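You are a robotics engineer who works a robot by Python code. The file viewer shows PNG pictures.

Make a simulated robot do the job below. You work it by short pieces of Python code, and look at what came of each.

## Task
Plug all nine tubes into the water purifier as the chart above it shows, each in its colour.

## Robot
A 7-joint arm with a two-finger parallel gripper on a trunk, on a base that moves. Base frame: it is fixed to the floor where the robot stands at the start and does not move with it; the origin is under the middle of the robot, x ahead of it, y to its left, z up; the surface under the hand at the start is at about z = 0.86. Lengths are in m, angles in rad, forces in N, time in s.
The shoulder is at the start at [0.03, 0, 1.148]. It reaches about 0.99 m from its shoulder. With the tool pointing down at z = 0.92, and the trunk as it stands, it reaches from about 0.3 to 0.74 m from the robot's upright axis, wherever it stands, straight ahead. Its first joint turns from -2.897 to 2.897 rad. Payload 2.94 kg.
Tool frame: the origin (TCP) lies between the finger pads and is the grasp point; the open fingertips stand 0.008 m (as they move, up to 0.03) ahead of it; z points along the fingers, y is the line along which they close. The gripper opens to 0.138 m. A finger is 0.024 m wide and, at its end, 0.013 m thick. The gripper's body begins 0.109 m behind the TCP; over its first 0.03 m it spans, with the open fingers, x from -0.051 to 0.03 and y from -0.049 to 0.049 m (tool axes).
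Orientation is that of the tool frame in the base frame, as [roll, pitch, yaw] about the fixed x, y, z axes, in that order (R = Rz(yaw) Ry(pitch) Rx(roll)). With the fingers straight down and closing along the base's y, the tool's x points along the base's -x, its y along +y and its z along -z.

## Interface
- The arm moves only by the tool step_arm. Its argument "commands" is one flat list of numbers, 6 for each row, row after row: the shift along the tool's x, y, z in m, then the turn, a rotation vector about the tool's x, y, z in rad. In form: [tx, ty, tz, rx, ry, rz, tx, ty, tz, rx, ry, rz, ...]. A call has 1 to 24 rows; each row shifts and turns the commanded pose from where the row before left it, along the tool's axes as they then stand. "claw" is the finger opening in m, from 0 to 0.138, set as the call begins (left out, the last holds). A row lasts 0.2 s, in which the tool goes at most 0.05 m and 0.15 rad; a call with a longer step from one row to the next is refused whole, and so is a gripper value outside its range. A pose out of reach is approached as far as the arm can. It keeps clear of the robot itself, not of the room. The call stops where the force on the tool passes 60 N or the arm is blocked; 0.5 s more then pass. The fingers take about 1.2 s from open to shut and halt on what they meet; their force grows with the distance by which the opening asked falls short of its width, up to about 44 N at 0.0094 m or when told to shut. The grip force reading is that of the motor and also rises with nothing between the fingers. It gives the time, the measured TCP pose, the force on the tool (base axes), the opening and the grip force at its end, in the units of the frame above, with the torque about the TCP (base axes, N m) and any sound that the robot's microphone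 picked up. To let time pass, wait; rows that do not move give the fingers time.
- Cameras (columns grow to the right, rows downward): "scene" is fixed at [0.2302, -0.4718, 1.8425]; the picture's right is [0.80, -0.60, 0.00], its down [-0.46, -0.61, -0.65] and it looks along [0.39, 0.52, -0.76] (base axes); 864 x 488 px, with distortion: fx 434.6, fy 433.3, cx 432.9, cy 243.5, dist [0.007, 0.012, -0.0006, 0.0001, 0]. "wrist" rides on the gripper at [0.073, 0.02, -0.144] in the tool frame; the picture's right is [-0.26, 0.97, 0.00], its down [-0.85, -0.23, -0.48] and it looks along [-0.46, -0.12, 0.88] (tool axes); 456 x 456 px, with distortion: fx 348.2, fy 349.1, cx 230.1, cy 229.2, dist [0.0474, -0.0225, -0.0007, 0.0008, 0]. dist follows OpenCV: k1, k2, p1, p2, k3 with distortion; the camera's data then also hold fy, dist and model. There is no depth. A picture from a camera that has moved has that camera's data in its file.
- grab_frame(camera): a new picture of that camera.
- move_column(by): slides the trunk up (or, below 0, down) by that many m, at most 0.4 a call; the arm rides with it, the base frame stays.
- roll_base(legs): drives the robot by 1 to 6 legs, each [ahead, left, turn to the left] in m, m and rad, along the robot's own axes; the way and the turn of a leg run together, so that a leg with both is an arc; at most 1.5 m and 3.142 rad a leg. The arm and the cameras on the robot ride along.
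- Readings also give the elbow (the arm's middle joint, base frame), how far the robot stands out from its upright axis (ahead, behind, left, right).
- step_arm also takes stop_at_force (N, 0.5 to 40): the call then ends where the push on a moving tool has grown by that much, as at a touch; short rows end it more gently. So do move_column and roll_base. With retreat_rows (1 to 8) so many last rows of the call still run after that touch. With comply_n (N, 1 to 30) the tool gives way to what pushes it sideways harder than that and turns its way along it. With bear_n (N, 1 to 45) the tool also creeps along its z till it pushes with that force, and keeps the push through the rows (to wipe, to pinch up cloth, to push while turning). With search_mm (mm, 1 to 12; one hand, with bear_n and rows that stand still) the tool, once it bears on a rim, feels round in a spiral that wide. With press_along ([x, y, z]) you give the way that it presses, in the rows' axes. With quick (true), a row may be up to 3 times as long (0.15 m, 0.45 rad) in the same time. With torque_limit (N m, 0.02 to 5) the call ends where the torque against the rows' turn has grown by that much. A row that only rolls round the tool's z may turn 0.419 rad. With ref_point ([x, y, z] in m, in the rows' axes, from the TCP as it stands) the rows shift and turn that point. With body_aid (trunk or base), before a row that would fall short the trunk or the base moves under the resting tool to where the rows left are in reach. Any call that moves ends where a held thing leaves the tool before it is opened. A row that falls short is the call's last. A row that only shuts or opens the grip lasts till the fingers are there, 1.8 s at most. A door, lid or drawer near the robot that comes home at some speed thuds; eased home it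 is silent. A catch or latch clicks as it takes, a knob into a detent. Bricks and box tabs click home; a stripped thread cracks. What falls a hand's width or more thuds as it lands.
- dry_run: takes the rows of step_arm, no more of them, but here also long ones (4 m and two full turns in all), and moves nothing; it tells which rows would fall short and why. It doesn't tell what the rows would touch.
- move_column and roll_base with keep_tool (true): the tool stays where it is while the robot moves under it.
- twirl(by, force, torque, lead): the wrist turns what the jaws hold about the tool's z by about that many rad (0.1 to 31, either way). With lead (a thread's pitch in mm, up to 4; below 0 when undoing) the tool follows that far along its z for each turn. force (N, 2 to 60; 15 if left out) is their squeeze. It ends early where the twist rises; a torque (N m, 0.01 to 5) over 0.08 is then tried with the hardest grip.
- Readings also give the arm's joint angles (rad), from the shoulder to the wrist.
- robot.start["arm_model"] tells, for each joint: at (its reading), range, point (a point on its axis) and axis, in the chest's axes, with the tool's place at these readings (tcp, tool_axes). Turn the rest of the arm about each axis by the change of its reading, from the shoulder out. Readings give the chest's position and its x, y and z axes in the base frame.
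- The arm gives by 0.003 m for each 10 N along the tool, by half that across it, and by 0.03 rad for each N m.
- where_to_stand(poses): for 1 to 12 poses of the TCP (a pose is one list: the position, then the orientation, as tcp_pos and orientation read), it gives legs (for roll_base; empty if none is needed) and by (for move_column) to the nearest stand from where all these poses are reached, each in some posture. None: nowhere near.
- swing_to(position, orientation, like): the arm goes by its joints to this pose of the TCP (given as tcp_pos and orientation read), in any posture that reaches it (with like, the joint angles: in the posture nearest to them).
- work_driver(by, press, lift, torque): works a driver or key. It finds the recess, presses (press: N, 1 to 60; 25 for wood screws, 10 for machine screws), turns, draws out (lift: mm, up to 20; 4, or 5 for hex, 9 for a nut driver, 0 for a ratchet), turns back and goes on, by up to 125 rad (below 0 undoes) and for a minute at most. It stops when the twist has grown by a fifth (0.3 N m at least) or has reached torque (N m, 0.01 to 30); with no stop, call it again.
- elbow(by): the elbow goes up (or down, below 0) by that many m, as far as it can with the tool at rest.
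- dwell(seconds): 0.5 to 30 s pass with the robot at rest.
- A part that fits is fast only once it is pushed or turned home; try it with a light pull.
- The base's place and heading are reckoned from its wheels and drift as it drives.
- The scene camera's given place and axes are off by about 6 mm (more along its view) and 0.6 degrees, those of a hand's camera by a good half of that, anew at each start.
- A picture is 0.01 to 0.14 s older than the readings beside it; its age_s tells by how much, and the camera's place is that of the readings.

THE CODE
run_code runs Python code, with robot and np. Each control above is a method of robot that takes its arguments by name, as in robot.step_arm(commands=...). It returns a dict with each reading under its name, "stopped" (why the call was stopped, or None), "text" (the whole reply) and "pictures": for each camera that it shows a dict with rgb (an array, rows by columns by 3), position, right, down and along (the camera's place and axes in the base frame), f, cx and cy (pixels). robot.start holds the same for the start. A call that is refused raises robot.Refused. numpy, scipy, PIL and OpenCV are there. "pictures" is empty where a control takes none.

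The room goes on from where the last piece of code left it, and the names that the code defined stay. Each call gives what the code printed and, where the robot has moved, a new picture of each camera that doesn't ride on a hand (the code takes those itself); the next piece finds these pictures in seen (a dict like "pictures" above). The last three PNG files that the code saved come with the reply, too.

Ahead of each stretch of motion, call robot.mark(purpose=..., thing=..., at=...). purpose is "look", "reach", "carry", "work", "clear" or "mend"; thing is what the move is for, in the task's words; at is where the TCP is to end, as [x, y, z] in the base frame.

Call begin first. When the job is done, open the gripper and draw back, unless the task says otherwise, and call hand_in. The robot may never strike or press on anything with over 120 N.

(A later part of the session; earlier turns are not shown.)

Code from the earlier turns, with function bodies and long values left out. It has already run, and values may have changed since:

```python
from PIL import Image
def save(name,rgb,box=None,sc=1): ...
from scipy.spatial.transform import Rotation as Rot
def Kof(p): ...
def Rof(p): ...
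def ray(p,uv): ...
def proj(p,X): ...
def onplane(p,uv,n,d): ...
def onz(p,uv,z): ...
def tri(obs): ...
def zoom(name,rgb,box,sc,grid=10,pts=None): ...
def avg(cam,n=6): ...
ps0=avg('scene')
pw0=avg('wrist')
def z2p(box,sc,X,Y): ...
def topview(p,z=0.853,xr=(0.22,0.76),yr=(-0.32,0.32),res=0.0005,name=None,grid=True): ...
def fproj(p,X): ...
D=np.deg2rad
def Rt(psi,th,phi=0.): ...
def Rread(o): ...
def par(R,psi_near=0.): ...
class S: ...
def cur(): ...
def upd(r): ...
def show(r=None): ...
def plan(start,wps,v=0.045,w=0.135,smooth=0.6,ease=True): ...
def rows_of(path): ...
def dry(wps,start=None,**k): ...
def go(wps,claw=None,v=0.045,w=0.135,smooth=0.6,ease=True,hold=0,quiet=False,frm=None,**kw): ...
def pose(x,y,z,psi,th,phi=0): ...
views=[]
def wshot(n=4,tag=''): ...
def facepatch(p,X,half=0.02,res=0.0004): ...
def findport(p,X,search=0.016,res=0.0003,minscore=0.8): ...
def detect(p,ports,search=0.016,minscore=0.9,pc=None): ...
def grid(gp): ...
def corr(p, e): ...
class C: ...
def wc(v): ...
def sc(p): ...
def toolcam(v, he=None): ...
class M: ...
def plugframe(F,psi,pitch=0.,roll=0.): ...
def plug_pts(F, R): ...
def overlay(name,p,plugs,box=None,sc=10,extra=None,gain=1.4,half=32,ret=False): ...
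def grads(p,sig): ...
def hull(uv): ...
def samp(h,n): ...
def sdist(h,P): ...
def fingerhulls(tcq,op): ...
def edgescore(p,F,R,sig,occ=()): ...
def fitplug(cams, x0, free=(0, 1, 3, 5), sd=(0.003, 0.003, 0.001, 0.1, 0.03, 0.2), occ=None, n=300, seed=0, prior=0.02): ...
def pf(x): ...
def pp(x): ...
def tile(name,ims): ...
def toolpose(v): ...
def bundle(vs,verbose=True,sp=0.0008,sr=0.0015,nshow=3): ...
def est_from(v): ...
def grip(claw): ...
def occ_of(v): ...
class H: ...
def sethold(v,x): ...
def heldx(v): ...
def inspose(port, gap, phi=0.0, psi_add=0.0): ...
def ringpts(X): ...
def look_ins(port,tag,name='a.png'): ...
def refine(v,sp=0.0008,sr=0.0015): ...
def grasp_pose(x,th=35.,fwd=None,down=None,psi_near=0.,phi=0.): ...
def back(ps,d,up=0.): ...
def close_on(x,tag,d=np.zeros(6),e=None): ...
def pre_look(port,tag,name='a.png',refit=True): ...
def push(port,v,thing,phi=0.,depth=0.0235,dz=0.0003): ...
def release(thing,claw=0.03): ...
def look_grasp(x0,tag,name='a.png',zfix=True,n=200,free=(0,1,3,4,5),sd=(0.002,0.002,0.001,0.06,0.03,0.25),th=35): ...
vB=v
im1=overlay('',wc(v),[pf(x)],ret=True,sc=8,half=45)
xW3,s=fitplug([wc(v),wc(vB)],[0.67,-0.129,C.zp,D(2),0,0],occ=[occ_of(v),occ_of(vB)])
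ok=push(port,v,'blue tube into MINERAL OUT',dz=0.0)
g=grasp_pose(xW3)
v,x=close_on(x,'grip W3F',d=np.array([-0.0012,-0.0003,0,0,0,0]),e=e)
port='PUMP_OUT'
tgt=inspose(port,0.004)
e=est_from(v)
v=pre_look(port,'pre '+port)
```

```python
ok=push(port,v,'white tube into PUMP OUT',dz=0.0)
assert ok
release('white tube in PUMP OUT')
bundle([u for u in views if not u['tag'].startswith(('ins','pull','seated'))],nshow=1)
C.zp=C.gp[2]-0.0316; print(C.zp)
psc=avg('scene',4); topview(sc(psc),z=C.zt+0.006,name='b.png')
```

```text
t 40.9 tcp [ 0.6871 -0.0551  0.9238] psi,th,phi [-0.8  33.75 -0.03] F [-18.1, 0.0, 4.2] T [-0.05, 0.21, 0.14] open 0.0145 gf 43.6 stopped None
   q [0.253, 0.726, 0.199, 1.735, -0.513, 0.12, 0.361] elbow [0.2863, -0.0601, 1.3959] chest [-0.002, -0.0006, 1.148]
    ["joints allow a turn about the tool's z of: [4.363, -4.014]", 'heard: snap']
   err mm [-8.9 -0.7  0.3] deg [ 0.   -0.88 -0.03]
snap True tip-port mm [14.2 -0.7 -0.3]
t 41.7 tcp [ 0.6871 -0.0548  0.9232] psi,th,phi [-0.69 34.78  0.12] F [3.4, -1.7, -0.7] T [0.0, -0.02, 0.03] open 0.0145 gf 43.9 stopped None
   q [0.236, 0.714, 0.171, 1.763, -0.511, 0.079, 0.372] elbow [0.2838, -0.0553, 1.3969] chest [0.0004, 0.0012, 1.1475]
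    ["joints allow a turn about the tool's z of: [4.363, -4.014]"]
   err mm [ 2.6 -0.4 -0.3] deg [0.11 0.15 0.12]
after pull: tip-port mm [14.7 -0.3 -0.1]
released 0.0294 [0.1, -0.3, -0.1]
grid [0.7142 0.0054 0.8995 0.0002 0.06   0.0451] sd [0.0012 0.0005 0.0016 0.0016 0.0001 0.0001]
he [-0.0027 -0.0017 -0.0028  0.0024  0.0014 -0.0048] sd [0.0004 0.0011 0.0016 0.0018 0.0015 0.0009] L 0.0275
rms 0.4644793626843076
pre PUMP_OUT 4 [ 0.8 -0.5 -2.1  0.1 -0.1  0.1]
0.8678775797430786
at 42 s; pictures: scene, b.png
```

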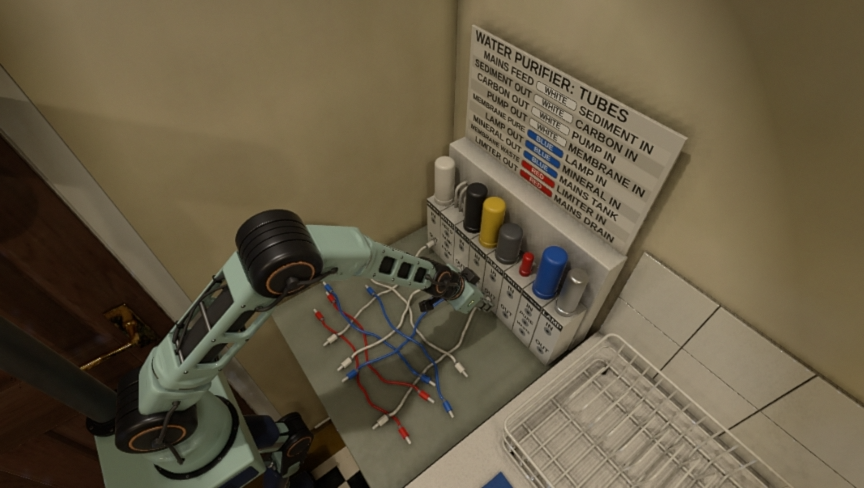

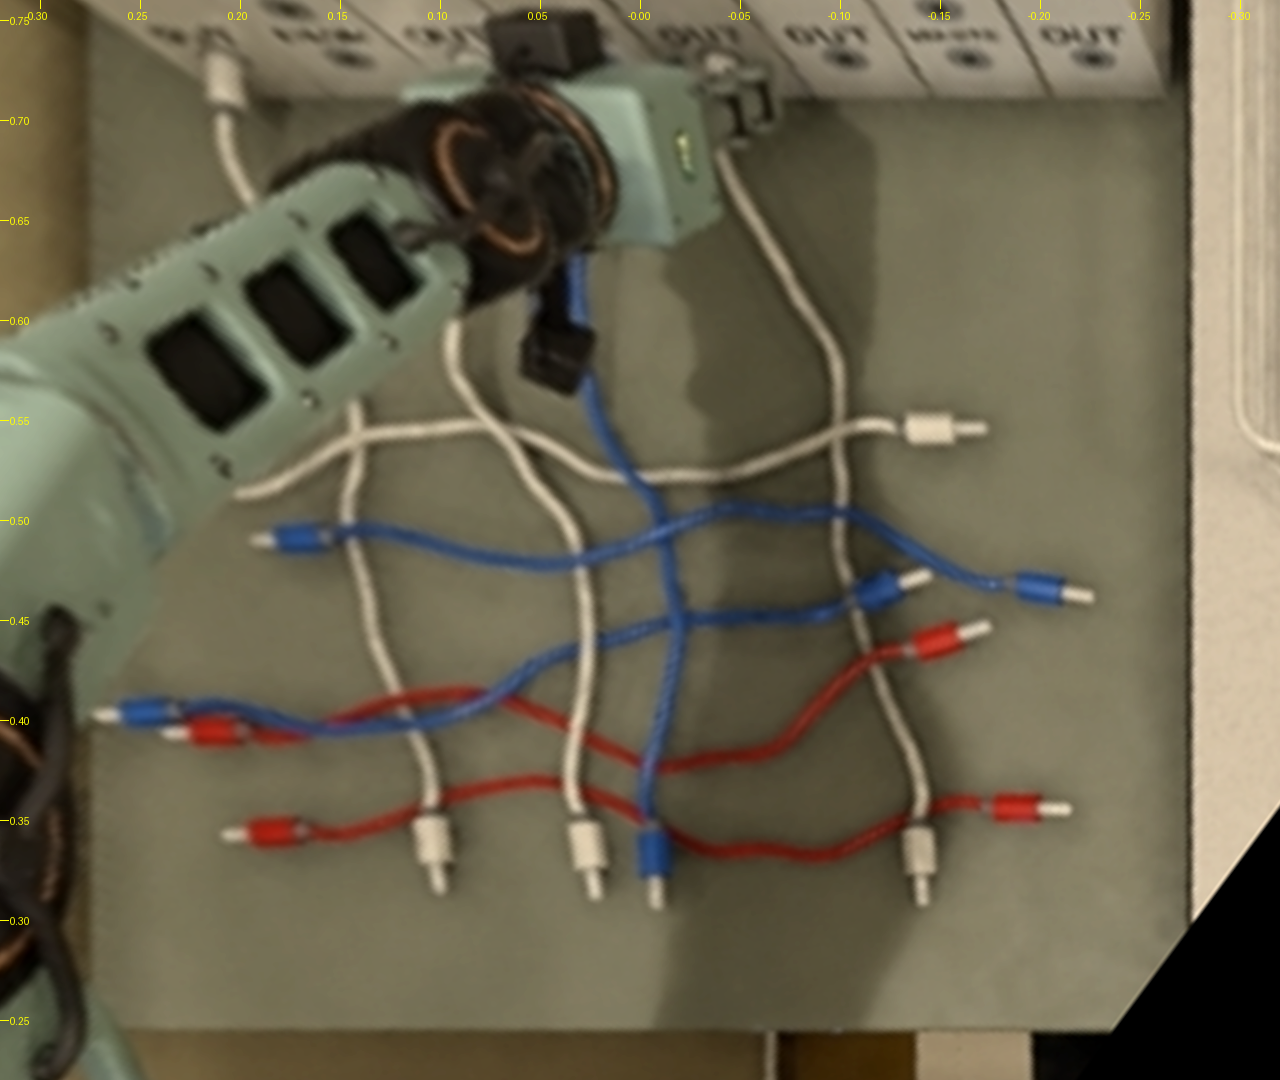

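```python
def scene_plug(p,fx,fy,psi,z=None,name=None):
    z=C.zp if z is None else z
    x,s=fitplug([sc(p)],[fx,fy,z,D(psi),0,0],free=(0,1,3),sd=(0.002,0.002,0.001,0.08,0.03,0.2),n=120); print('scene fit',pp(x),round(s,2))
    if name: overlay(name,sc(p),[pf(x)],half=20,sc=16)
    return x
x0=scene_plug(psc,0.4905,0.180,92,name='a.png')
g=grasp_pose(x0); hv=back(g,0.02,0.022); print(g,hv)
e=S.cmd
wp=[back(e,0.045),pose(0.57,0.03,0.985,45,35),hv]
dry(wp+[g])
# the counter at the right
print('counter edge',tri([(sc(psc),(600,334)),(wc(pw0),(0,200))]))
zoom('b.png',pw0['rgb'],(0,150,120,456),4)
```

```text
scene fit front [0.4904 0.1784 0.8679] yaw,pitch,roll [91.8  0.   0. ] 2.75
[0.49127963 0.15177837 0.89131377 1.60243463 0.61086524 0.        ] [0.4916425  0.14031258 0.92969681 1.60243463 0.61086524 0.        ]
15 rows; every row is in reach
counter edge (array([ 0.51752164, -0.26695505,  1.06061224]), [array([-107. ,   46.6]), array([-19.5, 140.8])])
at 42 s; pictures: scene, a.png, b.png
```

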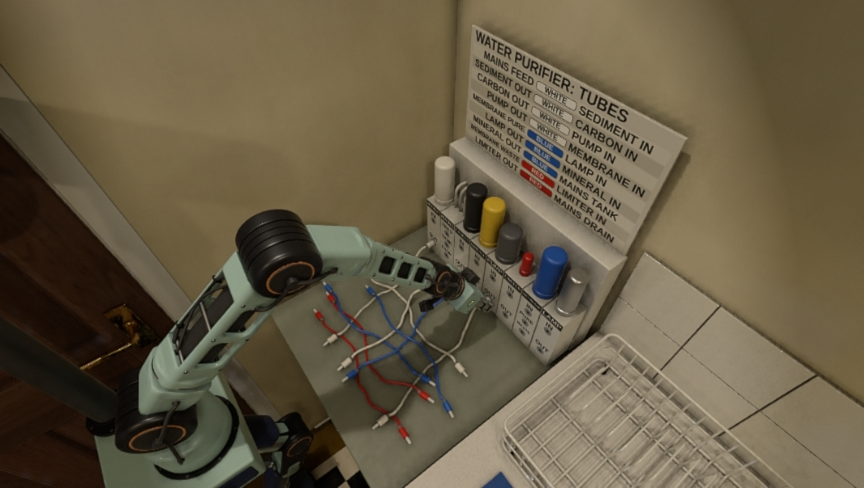

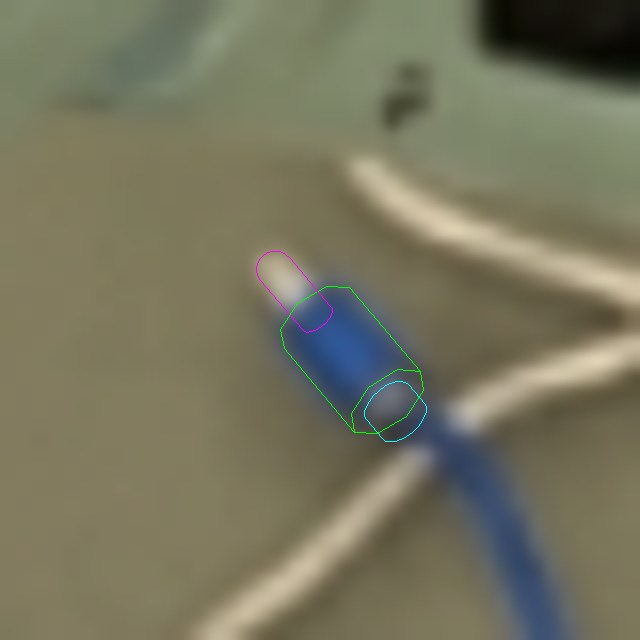

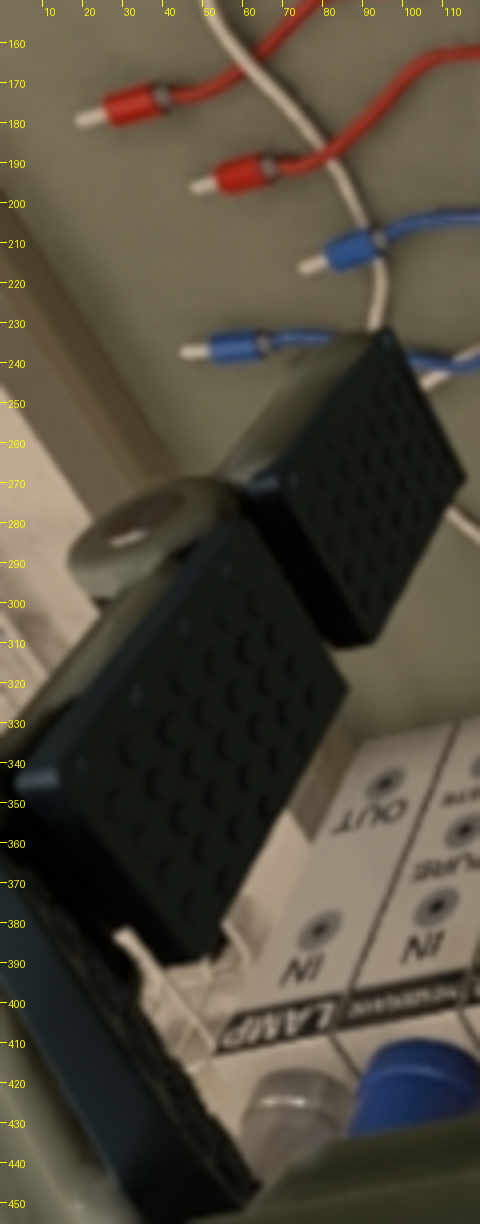

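```python
def yz(obs):
    A=[];b=[]
    for p,uv in obs:
        r=ray(p,uv); n=np.array([-r[2],r[1]]); A.append(n); b.append(n@p['position'][1:])
    return np.linalg.solve(np.array(A),np.array(b))
print('counter top edge y,z',yz([(sc(ps0),z2p((415,190),7,1050,1170)),(wc(pw0),z2p((0,150),4,50,450))]))
print('rack rim y,z',yz([(sc(ps0),(555,371)),(wc(pw0),z2p((0,150),4,165,985))]))
robot.mark(purpose='reach',thing='top blue tube, left plug',at=[float(x) for x in g[:3]])
go(wp,frm=e)
v,x=look_grasp(x0,'hover B2L',sd=(0.003,0.003,0.001,0.06,0.05,0.25),n=400)
vh=v
```

```text
counter top edge y,z [-0.28309946  0.90799398]
rack rim y,z [-0.31144061  1.00071366]
t 45.6 tcp [0.4928 0.1396 0.9295] psi,th,phi [92.2  34.84  0.22] F [-0.6, 0.5, 0.5] T [0.04, -0.01, -0.02] open 0.0296 gf 0.6 stopped None
   q [0.92, 1.218, 1.307, 1.901, -0.757, 0.817, -1.018] elbow [0.2635, -0.2514, 1.2636] chest [0.0008, -0.0005, 1.1481]
    ["joints allow a turn about the tool's z of: [5.236, -2.269]"]
   err mm [ 1.2 -0.7 -0.2] deg [ 0.39 -0.16  0.22]
[] front [0.4883 0.1779 0.8679] yaw,pitch,roll [ 93.   -3.8 -12.6] 2.94
correction mm [ -2.2  12.3 -38.9] [ 0.9  0.  -0. ]
at 46 s; pictures: scene, a.png
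```

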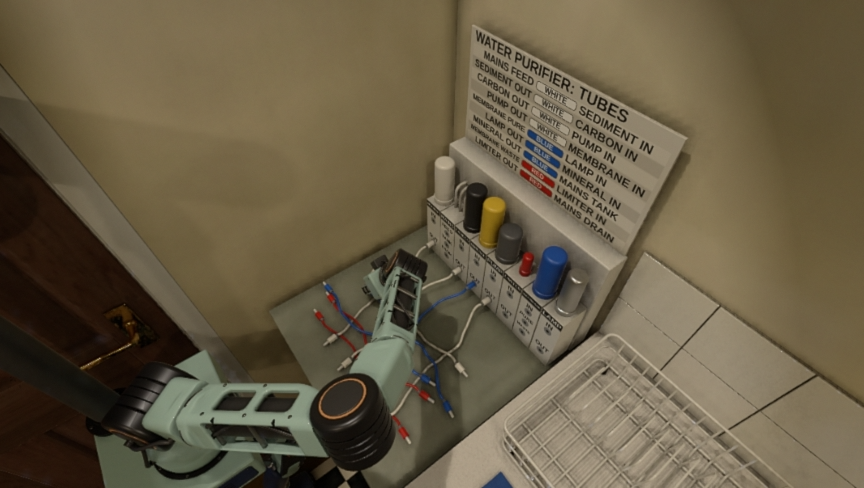

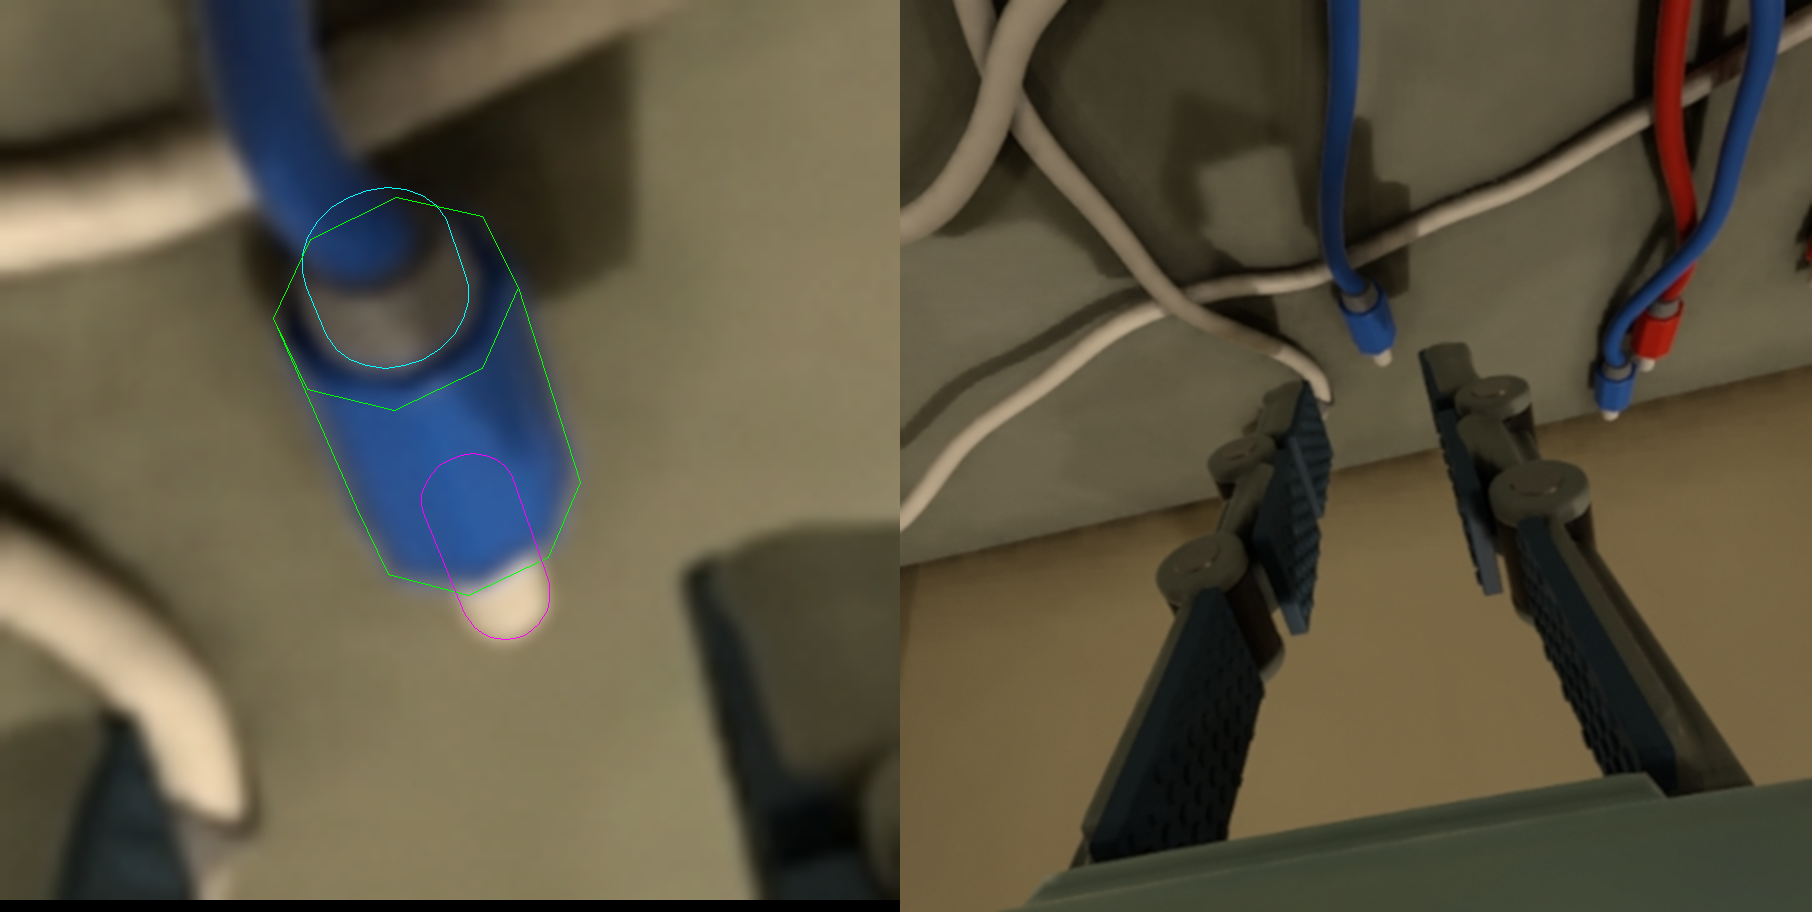

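```python
def fuse(v,cmd):
    # no ports in view: average the camera's given pose, the TCP reading and the commanded pose
    if v.get('obs'): return
    v['e']=np.zeros(6); p_,R_=toolpose(v)
    p=(p_+v['tcp']+cmd[:3])/3; R=Rot.from_matrix([R_,v['Rtool'],Rt(*cmd[3:])]).mean(weights=[2,2,1]).as_matrix()
    t=toolcam(v); pos=p+R@t['position']; Rc=Rof(t)@R.T; q=corr(v,C.he)
    v['e']=np.r_[Rof(q)@(pos-q['position']),Rot.from_matrix(Rof(q)@Rc.T).as_rotvec()]
def look_grasp(x0,tag,name='a.png',zfix=True,n=200,free=(0,1,3,4,5),sd=(0.002,0.002,0.001,0.06,0.03,0.25),th=35,also=()):
    v=wshot(tag=tag); d=detect(v,C.ports,0.006,minscore=0.95,pc=wc(v)); refine(v); fuse(v,S.cmd)
    x0=np.array(x0,float)
    if zfix: x0[2]=C.zp
    vs=[v]+list(also)
    x,s=fitplug([wc(u) for u in vs],x0,occ=[occ_of(u) for u in vs],n=n,sd=sd,free=free); print(list(d),pp(x),round(s,2))
    tile(name,[overlay('',wc(v),[pf(x)],ret=True,sc=10,half=45),Image.fromarray(v['rgb']).resize((912,912),Image.LANCZOS)])
    e=est_from(v); g=grasp_pose(x,th,psi_near=e[3]); print('correction mm',((g-e)[:3]*1e3).round(1),np.rad2deg(g-e)[3:].round(1))
    return v,x
def close_on(x,tag,d=np.zeros(6),e=None,vprev=None):
    if np.any(d): go([e+d],frm=e,smooth=0,ease=False,quiet=True)
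    grip(0.0)
    v=wshot(tag=tag); detect(v,C.ports,0.006,minscore=0.95,pc=wc(v)); refine(v); fuse(v,S.cmd)
    x2,s=fitplug([wc(v)],x,free=(0,1,3,4,5),sd=(0.0015,0.0015,0.001,0.04,0.015,0.2),occ=[occ_of(v)],n=150); print(pp(x2),round(s,2))
    sethold(v,x2); overlay('b.png',wc(v),[pf(x2)],sc=8,half=45); return v,x2
def descend(vh,x,th=35,dz=0.0006,tag='at',**k):
    e=est_from(vh); g=grasp_pose(x,th,psi_near=e[3]); g[2]+=dz
    go([back(g,0.004,0.006),g],frm=e,v=0.02)
    return look_grasp(x,tag,zfix=False,th=th,**k)
fuse(vh,S.cmd)
x,s=fitplug([wc(vh)],x,free=(0,1,3,4,5),occ=[occ_of(vh)],n=50); print(pp(x),s)
v,x=descend(vh,x,tag='at B2L')
```

```text
front [0.4884 0.1778 0.8679] yaw,pitch,roll [ 93.1  -4.1 -12.4] 2.9950797182993774
t 46.7 tcp [0.4906 0.1515 0.8927] psi,th,phi [92.78 35.35 -0.03] F [0.4, 0.4, -0.4] T [-0.05, -0.02, 0.02] open 0.029 gf 0.1 stopped None
   q [0.881, 1.281, 1.251, 1.897, -0.82, 0.766, -1.018] elbow [0.2738, -0.2479, 1.2394] chest [-0.0002, 0.0003, 1.1464]
    ["joints allow a turn about the tool's z of: [5.411, -2.269]"]
   err mm [0.8 0.3 0.8] deg [-0.29  0.35 -0.03]
[] front [0.4889 0.1777 0.8679] yaw,pitch,roll [ 92.3  -4.5 -16.7] 2.98
correction mm [-0.2  0.3 -1.2] [-0.5 -0.3 -0. ]
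at 47 s; pictures: scene, a.png
```

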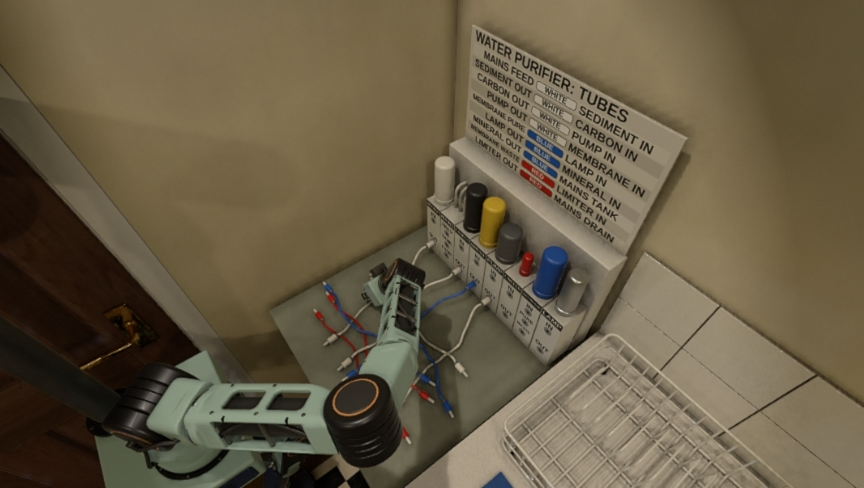

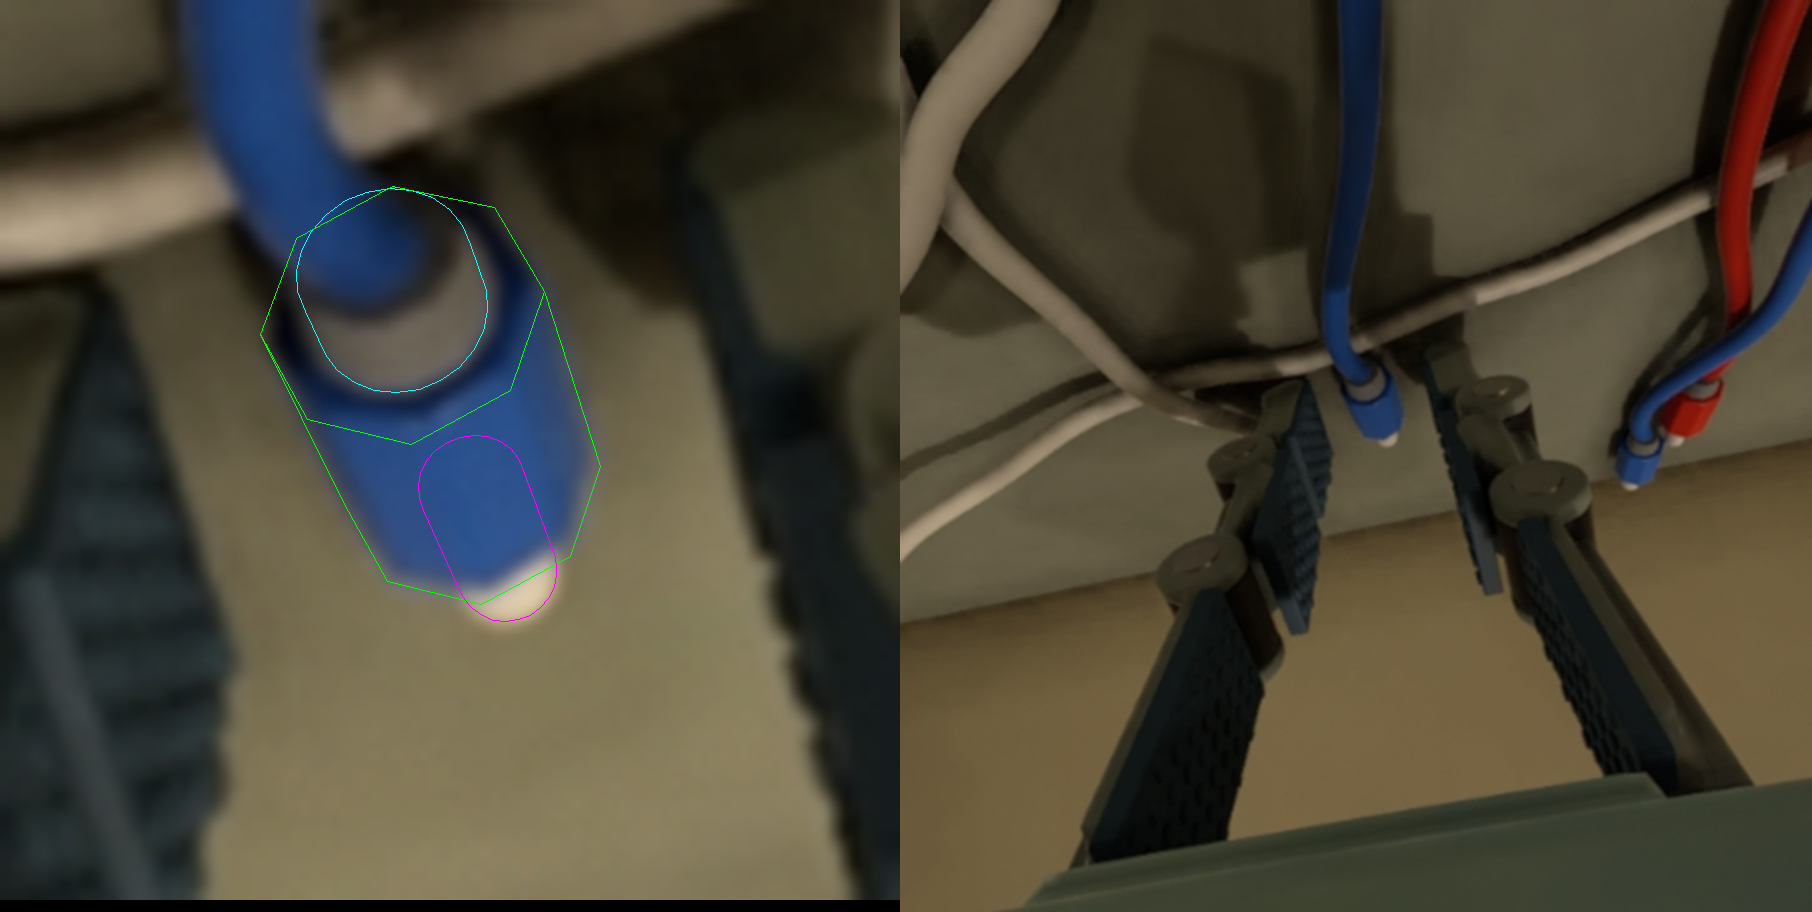

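```python
v,x=close_on(x,'grip B2L')
assert 0.011<S.last['opening']<0.017
port='MIN_IN'; tgt=inspose(port,0.004); print(tgt)
robot.mark(purpose='carry',thing='blue tube to MINERAL IN',at=[float(x) for x in inspose(port,-0.016)[:3]])
e=est_from(v)
go([e+[0,-0.006,0.03,0,0,0],pose(0.515,0.11,0.975,70,36),pose(0.60,0.03,1.012,18,38),tgt-[0.012,0,0,0,0,0],tgt],frm=e,v=0.04)
v=pre_look(port,'pre '+port)
```

```text
t 47.7 tcp [0.4906 0.1514 0.8928] psi,th,phi [92.78 35.35 -0.03] F [0.1, -1.4, -0.6] T [0.0, 0.0, 0.01] open 0.0149 gf 43.6 stopped None
   q [0.881, 1.281, 1.251, 1.897, -0.82, 0.766, -1.018] elbow [0.2763, -0.2482, 1.2397] chest [-0.0003, 0.0002, 1.1464]
    ['mean force: [0.04, 0.26, -0.25]', "joints allow a turn about the tool's z of: [5.411, -2.269]"]
front [0.4889 0.1791 0.8679] yaw,pitch,roll [ 91.2  -4.6 -23.3] 2.61
in hand: front [-0.0089 -0.0001  0.0366] axis [-0.767 -0.028  0.641] tilt 39.9 side -1.6
[0.66392361 0.00466439 1.01214946 0.02828351 0.69622983 0.        ]
t 51.2 tcp [0.6628 0.0079 1.0118] psi,th,phi [ 1.75 40.05 -0.07] F [0.7, 0.1, 0.4] T [-0.01, 0.05, 0.03] open 0.0149 gf 43.4 stopped None
   q [0.079, 0.473, 0.101, 1.918, -0.429, 0.059, 0.384] elbow [0.2228, -0.0131, 1.4492] chest [-0.0003, 0.0003, 1.1464]
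    ["joints allow a turn about the tool's z of: [4.189, -4.189]"]
   err mm [-1.1  3.2 -0.3] deg [ 0.13  0.16 -0.07]
['TANK', 'DRAIN', 'CAR_IN', 'PUMP_IN', 'LIM_IN', 'LIM_OUT'] front [0.6933 0.0075 0.99  ] yaw,pitch,roll [  0.1   0.1 -23.3] tip-port mm [-4.9  2.1  0.3]
at 52 s; pictures: scene, b.png, a.png
```

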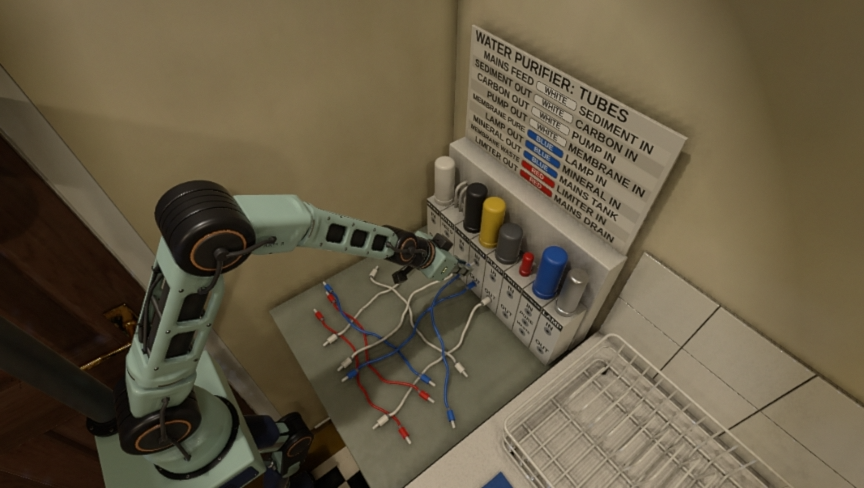

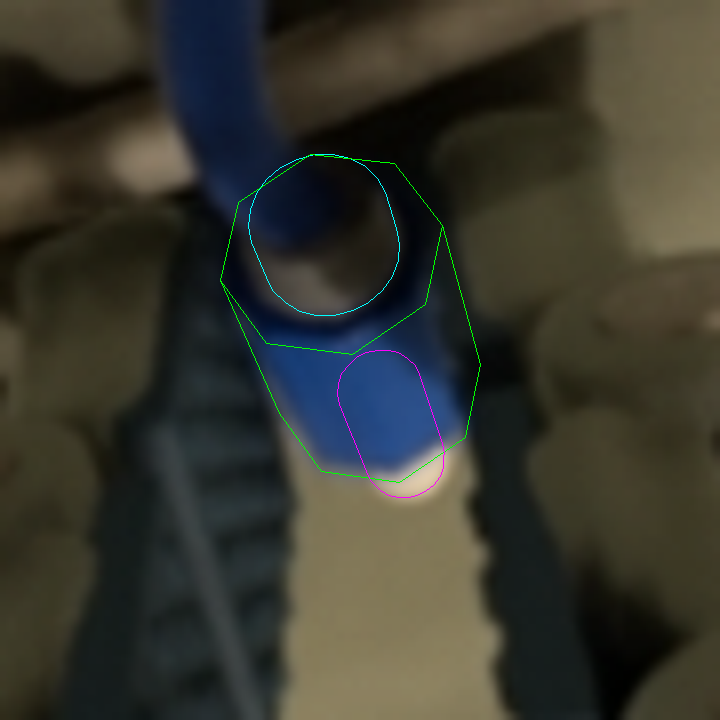

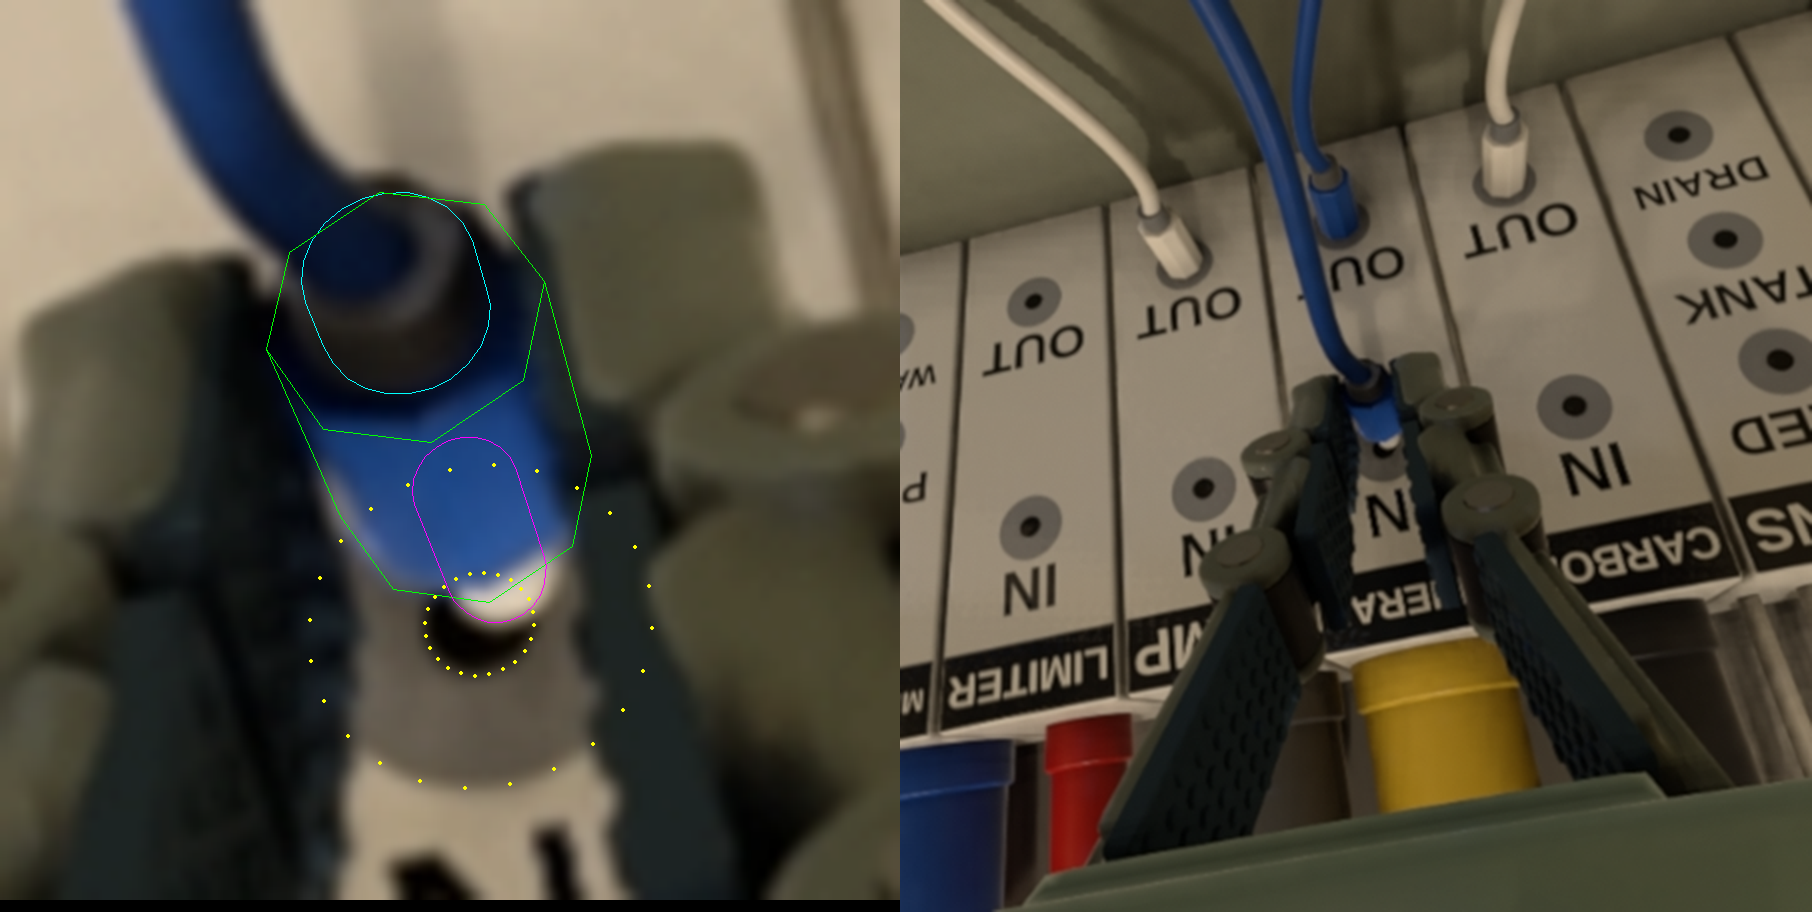

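```python
ok=push(port,v,'blue tube into MINERAL IN',dz=0.0)
assert ok
release('blue tube in MINERAL IN')
psc=avg('scene',4); topview(sc(psc),z=C.zt+0.006,name='b.png')
# arm model, to foresee where the elbow goes
AM=robot.start['arm_model']; A0=np.array(AM['at']); AP=np.array(AM['point']); AA=np.array(AM['axis']); AA/=np.linalg.norm(AA,axis=1)[:,None]; RNG=np.array(AM['range'])
CH=np.array([-0.0005,0,1.1472])
def fk(q):
    R=np.eye(3);t=np.zeros(3);Ps=[];As=[]
    for i in range(7):
        Ps.append(R@AP[i]+t);As.append(R@AA[i]); Ri=Rot.from_rotvec(AA[i]*(q[i]-A0[i])).as_matrix()
        t=t+R@(AP[i]-Ri@AP[i]); R=R@Ri
    p=R@np.array(AM['tcp'])+t; Rt_=R@np.array(AM['tool_axes']).T
    J=np.array([np.r_[np.cross(a,p-o),a] for a,o in zip(As,Ps)]).T
    return p+CH,Rt_,np.array(Ps)+CH,J
for l in S.log[::4]:
    q=np.array(l['joint angles']); p,R,Ps,J=fk(q); n=np.linalg.svd(J)[2][-1]; n*=np.sign(n[2])
    print(q,((p-l['tcp_pos'])*1e3).round(1),Ps[3].round(3),Ps[5].round(3),'null',n.round(2),'n.q',round(n@q,2))
```

```text
t 54.1 tcp [0.6835 0.0037 1.0116] psi,th,phi [ 1.28 39.08 -0.16] F [-15.6, 0.9, 4.8] T [0.03, 0.33, -0.03] open 0.0149 gf 43.7 stopped None
   q [0.113, 0.529, 0.147, 1.817, -0.421, 0.131, 0.361] elbow [0.2423, -0.0185, 1.4418] chest [-0.0016, 0.0007, 1.1467]
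    ["joints allow a turn about the tool's z of: [4.189, -4.189]", 'heard: snap']
   err mm [-7.9 -1.  -0.5] deg [-0.34 -0.82 -0.16]
snap True tip-port mm [15.3 -1.3 -1.2]
t 55.1 tcp [0.6831 0.0038 1.0114] psi,th,phi [ 1.24 39.99 -0.07] F [3.5, -0.5, 0.1] T [-0.02, 0.01, -0.05] open 0.0149 gf 43.6 stopped None
   q [0.091, 0.515, 0.117, 1.845, -0.421, 0.094, 0.374] elbow [0.2371, -0.015, 1.4423] chest [0.0001, -0.0, 1.1475]
    ["joints allow a turn about the tool's z of: [4.189, -4.189]"]
   err mm [ 1.9 -0.9 -0.7] deg [-0.38  0.1  -0.07]
after pull: tip-port mm [15.2 -1.2 -0.7]
released 0.0305 [-0.5, -0.4, 0.2]
[-0.337  0.138 -0.002  2.159 -0.363  0.424  0.635] [-1.  -0.9 -0.6] [0.108 0.028 1.499] [0.377 0.121 1.292] null [ 0.65 -0.    0.69  0.   -0.24  0.03  0.21] n.q 0.01
[-0.529  0.77  -0.333  1.833 -0.527 -0.005  0.935] [-1.2 -0.6 -2.3] [0.272 0.129 1.383] [0.497 0.129 1.113] null [ 0.01 -0.    0.01 -0.    0.71  0.   -0.71] n.q -1.04
[-0.496  0.784 -0.195  1.634 -0.503  0.192  0.867] [ 1.1 -1.2 -2.4] [0.277 0.126 1.378] [0.532 0.187 1.143] null [ 0.18 -0.03  0.25  0.   -0.72  0.06  0.61] n.q 0.75
[-0.211  0.716 -0.178  1.915 -0.571 -0.115  0.681] [-0.1 -1.6 -0.3] [0.287 0.049 1.397] [0.492 0.031 1.112] null [ 0.14 -0.02  0.18 -0.    0.65  0.05 -0.72] n.q -0.94
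[-0.234  0.714 -0.127  1.778 -0.529  0.044  0.696] [-0.5 -0.4 -1.4] [0.285 0.056 1.397] [0.525 0.068 1.141] null [ 0.05 -0.    0.07  0.   -0.72  0.02  0.69] n.q 0.84
[ 0.03   0.712  0.066  1.74  -0.534  0.129  0.548] [ 0.7 -1.4 -2.2] [ 0.29  -0.006  1.397] [0.54 0.01 1.15] null [ 0.14  0.01  0.19  0.   -0.72  0.05  0.65] n.q 0.77
[ 0.543  0.754  0.321  1.862 -0.656 -0.021  0.248] [-0.6  1.  -0.6] [ 0.266 -0.13   1.387] [ 0.487 -0.137  1.114] null [ 0.03  0.01  0.03 -0.    0.7   0.01 -0.71] n.q -0.61
[ 0.236  0.714  0.171  1.763 -0.511  0.079  0.372] [-1.2 -0.4 -0.8] [ 0.285 -0.055  1.397] [ 0.531 -0.053  1.146] null [ 0.09  0.01  0.12  0.   -0.72  0.03  0.68] n.q 0.67
[ 0.881  1.281  1.251  1.897 -0.82   0.766 -1.018] [-1.1  0.3 -0.8] [ 0.276 -0.248  1.24 ] [ 0.498 -0.006  1.114] null [ 0.14  0.41  0.36  0.   -0.62  0.32  0.44] n.q 1.42
[ 0.093  0.513  0.115  1.85  -0.422  0.089  0.374] [ 0.1  0.2 -0.3] [ 0.235 -0.015  1.444] [ 0.506 -0.001  1.22 ] null [ 0.13  0.01  0.16  0.   -0.71  0.03  0.67] n.q 0.59
at 57 s; pictures: scene, b.png
```

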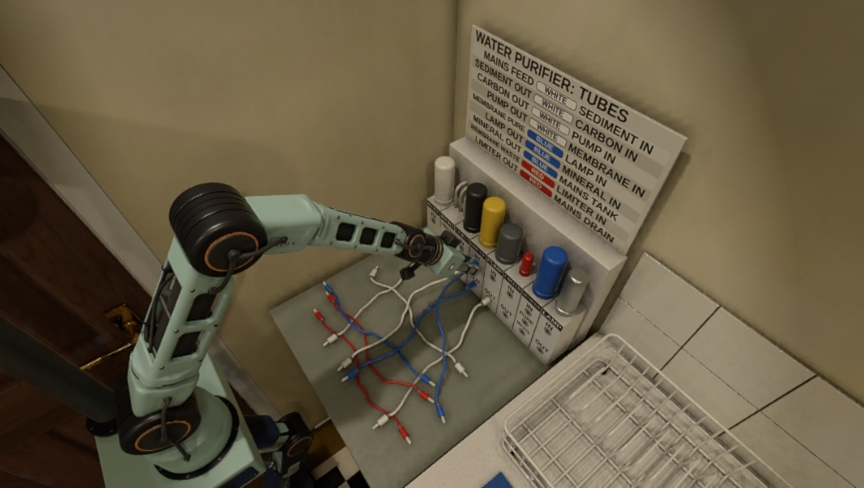

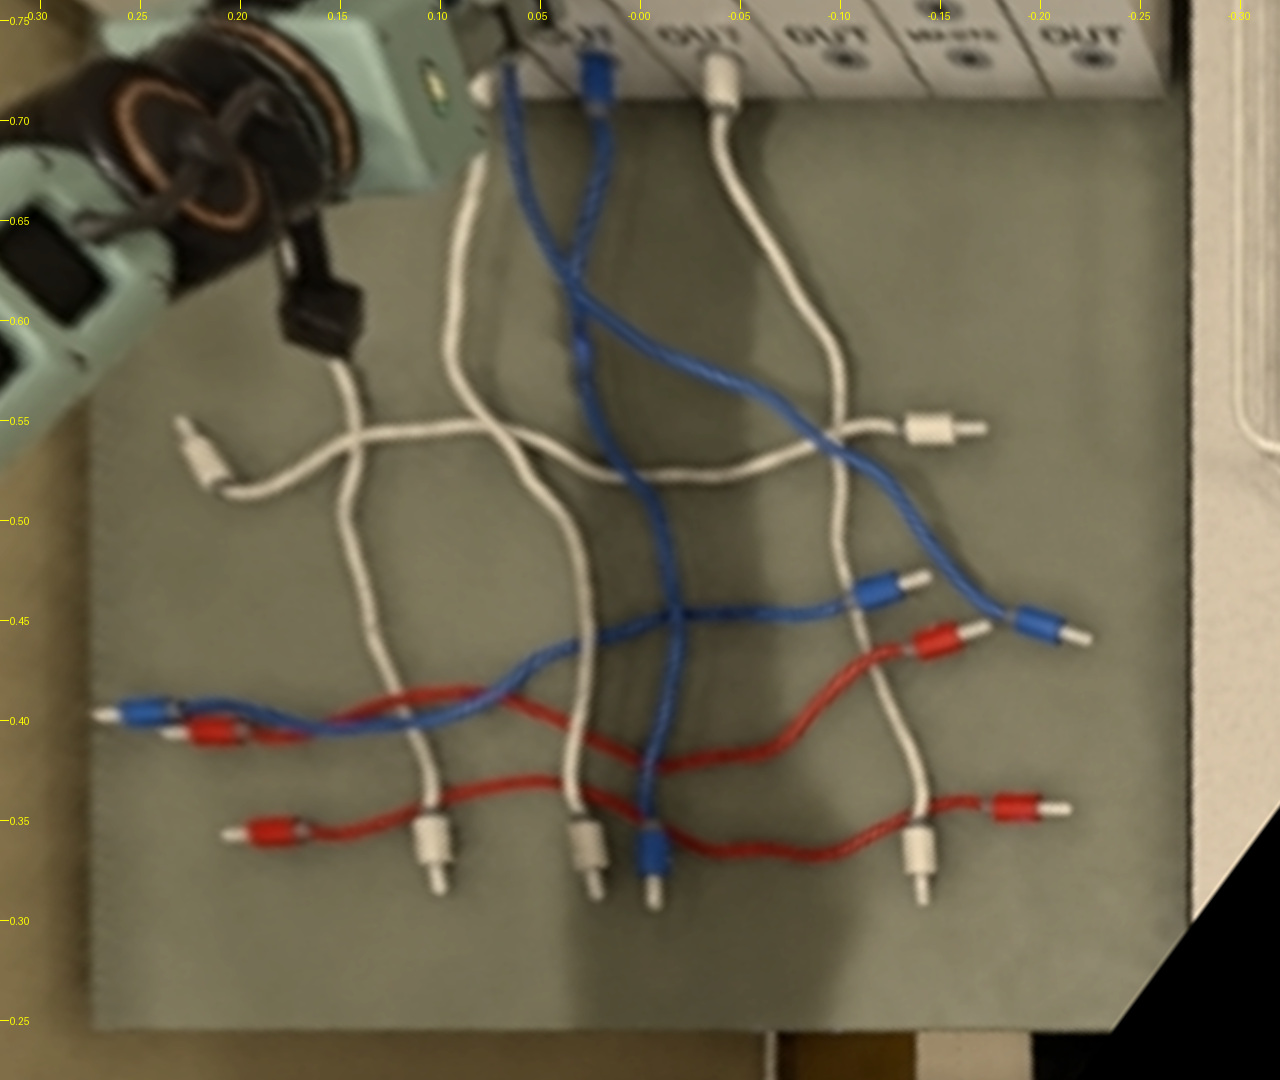

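```python
def simulate(q0,path,lam=0.02,Wt=np.ones(7),k=0.,qref=None,sub=6):
    q=np.array(q0,float); out=[q.copy()]
    for a,b in zip(path[:-1],path[1:]):
        for t in np.linspace(0,1,sub+1)[1:]:
            x=a+(b-a)*t; Rd=Rt(*x[3:])
            for it in range(2):
                p,R,Ps,J=fk(q); er=np.r_[x[:3]-p,Rot.from_matrix(Rd@R.T).as_rotvec()]
                Wi=np.diag(1/Wt); Jp=Wi@J.T@np.linalg.inv(J@Wi@J.T+lam**2*np.eye(6)*0.01)
                q=q+Jp@er
                if k and it==0: q=q+(np.eye(7)-Jp@J)@((qref-q)*k/sub)
                q=np.clip(q,RNG[:,0],RNG[:,1])
        out.append(q.copy())
    return np.array(out)
qa=[0.236,0.714,0.171,1.763,-0.511,0.079,0.372]
ea=pose(0.6845,-0.0544,0.9235,-0.8,34.6)
hvv=np.array([0.4916425,0.14031258,0.92969681,1.60243463,0.61086524,0])
pa=plan(ea,[back(ea,0.045),pose(0.57,0.03,0.985,45,35),hvv])
Q=simulate(qa,pa); print(Q[-1].round(3),fk(Q[-1])[2][3].round(3),'real [0.92, 1.218, 1.307, 1.901, -0.757, 0.817, -1.018]')
eb=pose(0.49,0.1514,0.8925,92.8,35.3); tb=np.array([0.66392361,0.00466439,1.01214946,0.02828351,0.69622983,0])
pb=plan(eb,[eb+[0,-0.006,0.03,0,0,0],pose(0.515,0.11,0.975,70,36),pose(0.60,0.03,1.012,18,38),tb-[0.012,0,0,0,0,0],tb],v=0.04)
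qb=[0.881,1.281,1.251,1.897,-0.82,0.766,-1.018]
Q=simulate(qb,pb); print(Q[-1].round(3),fk(Q[-1])[2][3].round(3),'real [0.079, 0.473, 0.101, 1.918, -0.429, 0.059, 0.384]')
es=pose(0.3062,0.1758,1.2985,0,0); pc_=np.vstack([plan(es,[pose(0.50,0.12,1.05,0,27)]),plan(pose(0.50,0.12,1.05,0,27),[pose(0.637,0.119,0.925,-2,35)])])
Q=simulate(A0,pc_); print(Q[-1].round(3),'real [-0.51, 0.661, -0.3, 1.901, -0.564, 0.03, 0.916]')
```

```text
[ 0.92   1.204  1.299  1.905 -0.74   0.805 -1.027] [ 0.261 -0.25   1.268] real [0.92, 1.218, 1.307, 1.901, -0.757, 0.817, -1.018]
[ 0.103  0.477  0.125  1.91  -0.479  0.068  0.426] [ 0.224 -0.016  1.451] real [0.079, 0.473, 0.101, 1.918, -0.429, 0.059, 0.384]
[-0.517  0.66  -0.311  1.901 -0.537  0.029  0.892] real [-0.51, 0.661, -0.3, 1.901, -0.564, 0.03, 0.916]
at 57 s; pictures: none, as the robot has not moved
```

```python
def foresee(wps,q0=None,start=None,quiet=False,**k):
    st=S.cmd if start is None else start
    path=plan(st,wps,**k); Q=simulate(S.last['joint angles'] if q0 is None else q0,path,sub=3)
    F=[fk(q) for q in Q]; El=np.array([f[2][3] for f in F]); Wr=np.array([f[2][5] for f in F])
    Cam=np.array([f[0]+f[1]@[0.085,0.02,-0.15] for f in F]); er=max(np.linalg.norm(f[0]-x[:3]) for f,x in zip(F,path))
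    mar=np.minimum(Q-RNG[:,0],RNG[:,1]-Q).min(0)
    if not quiet: print(len(path)-1,'rows; elbow y %.2f..%.2f zmin %.2f; wrist y %.2f..%.2f xmax %.2f; cam xmax %.2f y %.2f..%.2f zmin %.3f; err %.4f; max dq %.2f'%(El[:,1].min(),El[:,1].max(),El[:,2].min(),Wr[:,1].min(),Wr[:,1].max(),Wr[:,0].max(),Cam[:,0].max(),Cam[:,1].min(),Cam[:,1].max(),Cam[:,2].min(),er,np.abs(np.diff(Q,axis=0)).max()),'\n    margins',mar.round(2),'end q',Q[-1].round(2),'elbow',El[-1].round(2))
    return Q[-1]
x0=scene_plug(psc,0.4445,-0.2105,-111)
g=grasp_pose(x0); hv=back(g,0.02,0.022); print(g)
e=S.cmd
for mid in ([pose(0.54,-0.10,1.0,-55,35)],[pose(0.58,-0.07,1.02,-20,15),pose(0.49,-0.15,0.97,-85,15)],[pose(0.56,-0.09,1.01,-40,10)],[pose(0.58,-0.07,1.02,-15,5),pose(0.49,-0.15,0.97,-95,10)]):
    qe=foresee([back(e,0.045)]+mid+[hv,g])
    H0=inspose('LAMP_OUT',0.004)
    foresee([g+[0,0,0.04,0,0,0],pose(0.53,-0.2,0.96,-60,25),pose(0.63,-0.23,0.94,-8,35),H0],q0=qe,start=g)
```

```text
scene fit front [ 0.4444 -0.2103  0.8679] yaw,pitch,roll [-108.2    0.     0. ] 3.61
[ 0.45273462 -0.18507456  0.89131377 -1.88867618  0.61086524  0.        ]
18 rows; elbow y -0.02..0.15 zmin 1.34; wrist y -0.04..0.03 xmax 0.51; cam xmax 0.52 y -0.04..0.04 zmin 0.965; err 0.0022; max dq 0.26 
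    margins [2.1  1.13 1.69 0.51 2.41 1.26 1.24] end q [-0.55  0.93 -0.82  1.88  0.06  0.69  1.76] elbow [0.3  0.14 1.34]
17 rows; elbow y -0.22..0.14 zmin 1.34; wrist y -0.24..-0.04 xmax 0.50; cam xmax 0.52 y -0.22..-0.04 zmin 0.965; err 0.0000; max dq 0.18 
    margins [1.94 1.13 1.7  0.6  2.34 1.28 1.24] end q [ 0.92  0.87  0.61  1.7  -0.52  0.09 -0.16] elbow [ 0.22 -0.22  1.36]
20 rows; elbow y -0.04..0.06 zmin 1.38; wrist y -0.08..-0.00 xmax 0.51; cam xmax 0.52 y -0.04..0.02 zmin 0.965; err 0.0022; max dq 0.19 
    margins [2.57 1.28 2.11 0.64 2.44 1.21 0.85] end q [-0.28  0.77 -0.45  1.88 -0.42  0.74  2.15] elbow [0.3  0.06 1.38]
17 rows; elbow y -0.23..0.06 zmin 1.35; wrist y -0.24..-0.04 xmax 0.50; cam xmax 0.52 y -0.22..-0.04 zmin 0.965; err 0.0000; max dq 0.18 
    margins [1.9  1.16 1.89 0.6  1.97 1.23 0.85] end q [ 0.97  0.9   0.68  1.7  -0.89  0.12  0.17] elbow [ 0.22 -0.23  1.35]
19 rows; elbow y -0.02..0.07 zmin 1.38; wrist y -0.06..0.00 xmax 0.52; cam xmax 0.52 y -0.04..0.02 zmin 0.965; err 0.0022; max dq 0.18 
    margins [2.51 1.27 2.05 0.62 2.44 1.22 0.91] end q [-0.33  0.79 -0.51  1.88 -0.35  0.73  2.1 ] elbow [0.3  0.07 1.38]
17 rows; elbow y -0.23..0.07 zmin 1.35; wrist y -0.24..-0.04 xmax 0.50; cam xmax 0.52 y -0.22..-0.04 zmin 0.965; err 0.0000; max dq 0.18 
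    margins [1.9  1.17 1.9  0.6  2.02 1.24 0.91] end q [ 0.96  0.89  0.67  1.7  -0.84  0.12  0.13] elbow [ 0.22 -0.23  1.35]
22 rows; elbow y -0.06..0.05 zmin 1.39; wrist y -0.10..-0.00 xmax 0.55; cam xmax 0.52 y -0.04..0.02 zmin 0.965; err 0.0022; max dq 0.19 
    margins [2.55 1.3  2.16 0.67 2.39 1.06 0.81] end q [-0.24  0.76 -0.4   1.88 -0.47  0.76  2.19] elbow [0.3  0.05 1.39]
17 rows; elbow y -0.23..0.05 zmin 1.35; wrist y -0.24..-0.04 xmax 0.50; cam xmax 0.52 y -0.22..-0.04 zmin 0.965; err 0.0000; max dq 0.17 
    margins [1.89 1.16 1.88 0.6  1.94 1.21 0.81] end q [ 0.97  0.9   0.69  1.7  -0.92  0.13  0.2 ] elbow [ 0.22 -0.23  1.35]
at 57 s; pictures: none, as the robot has not moved
```

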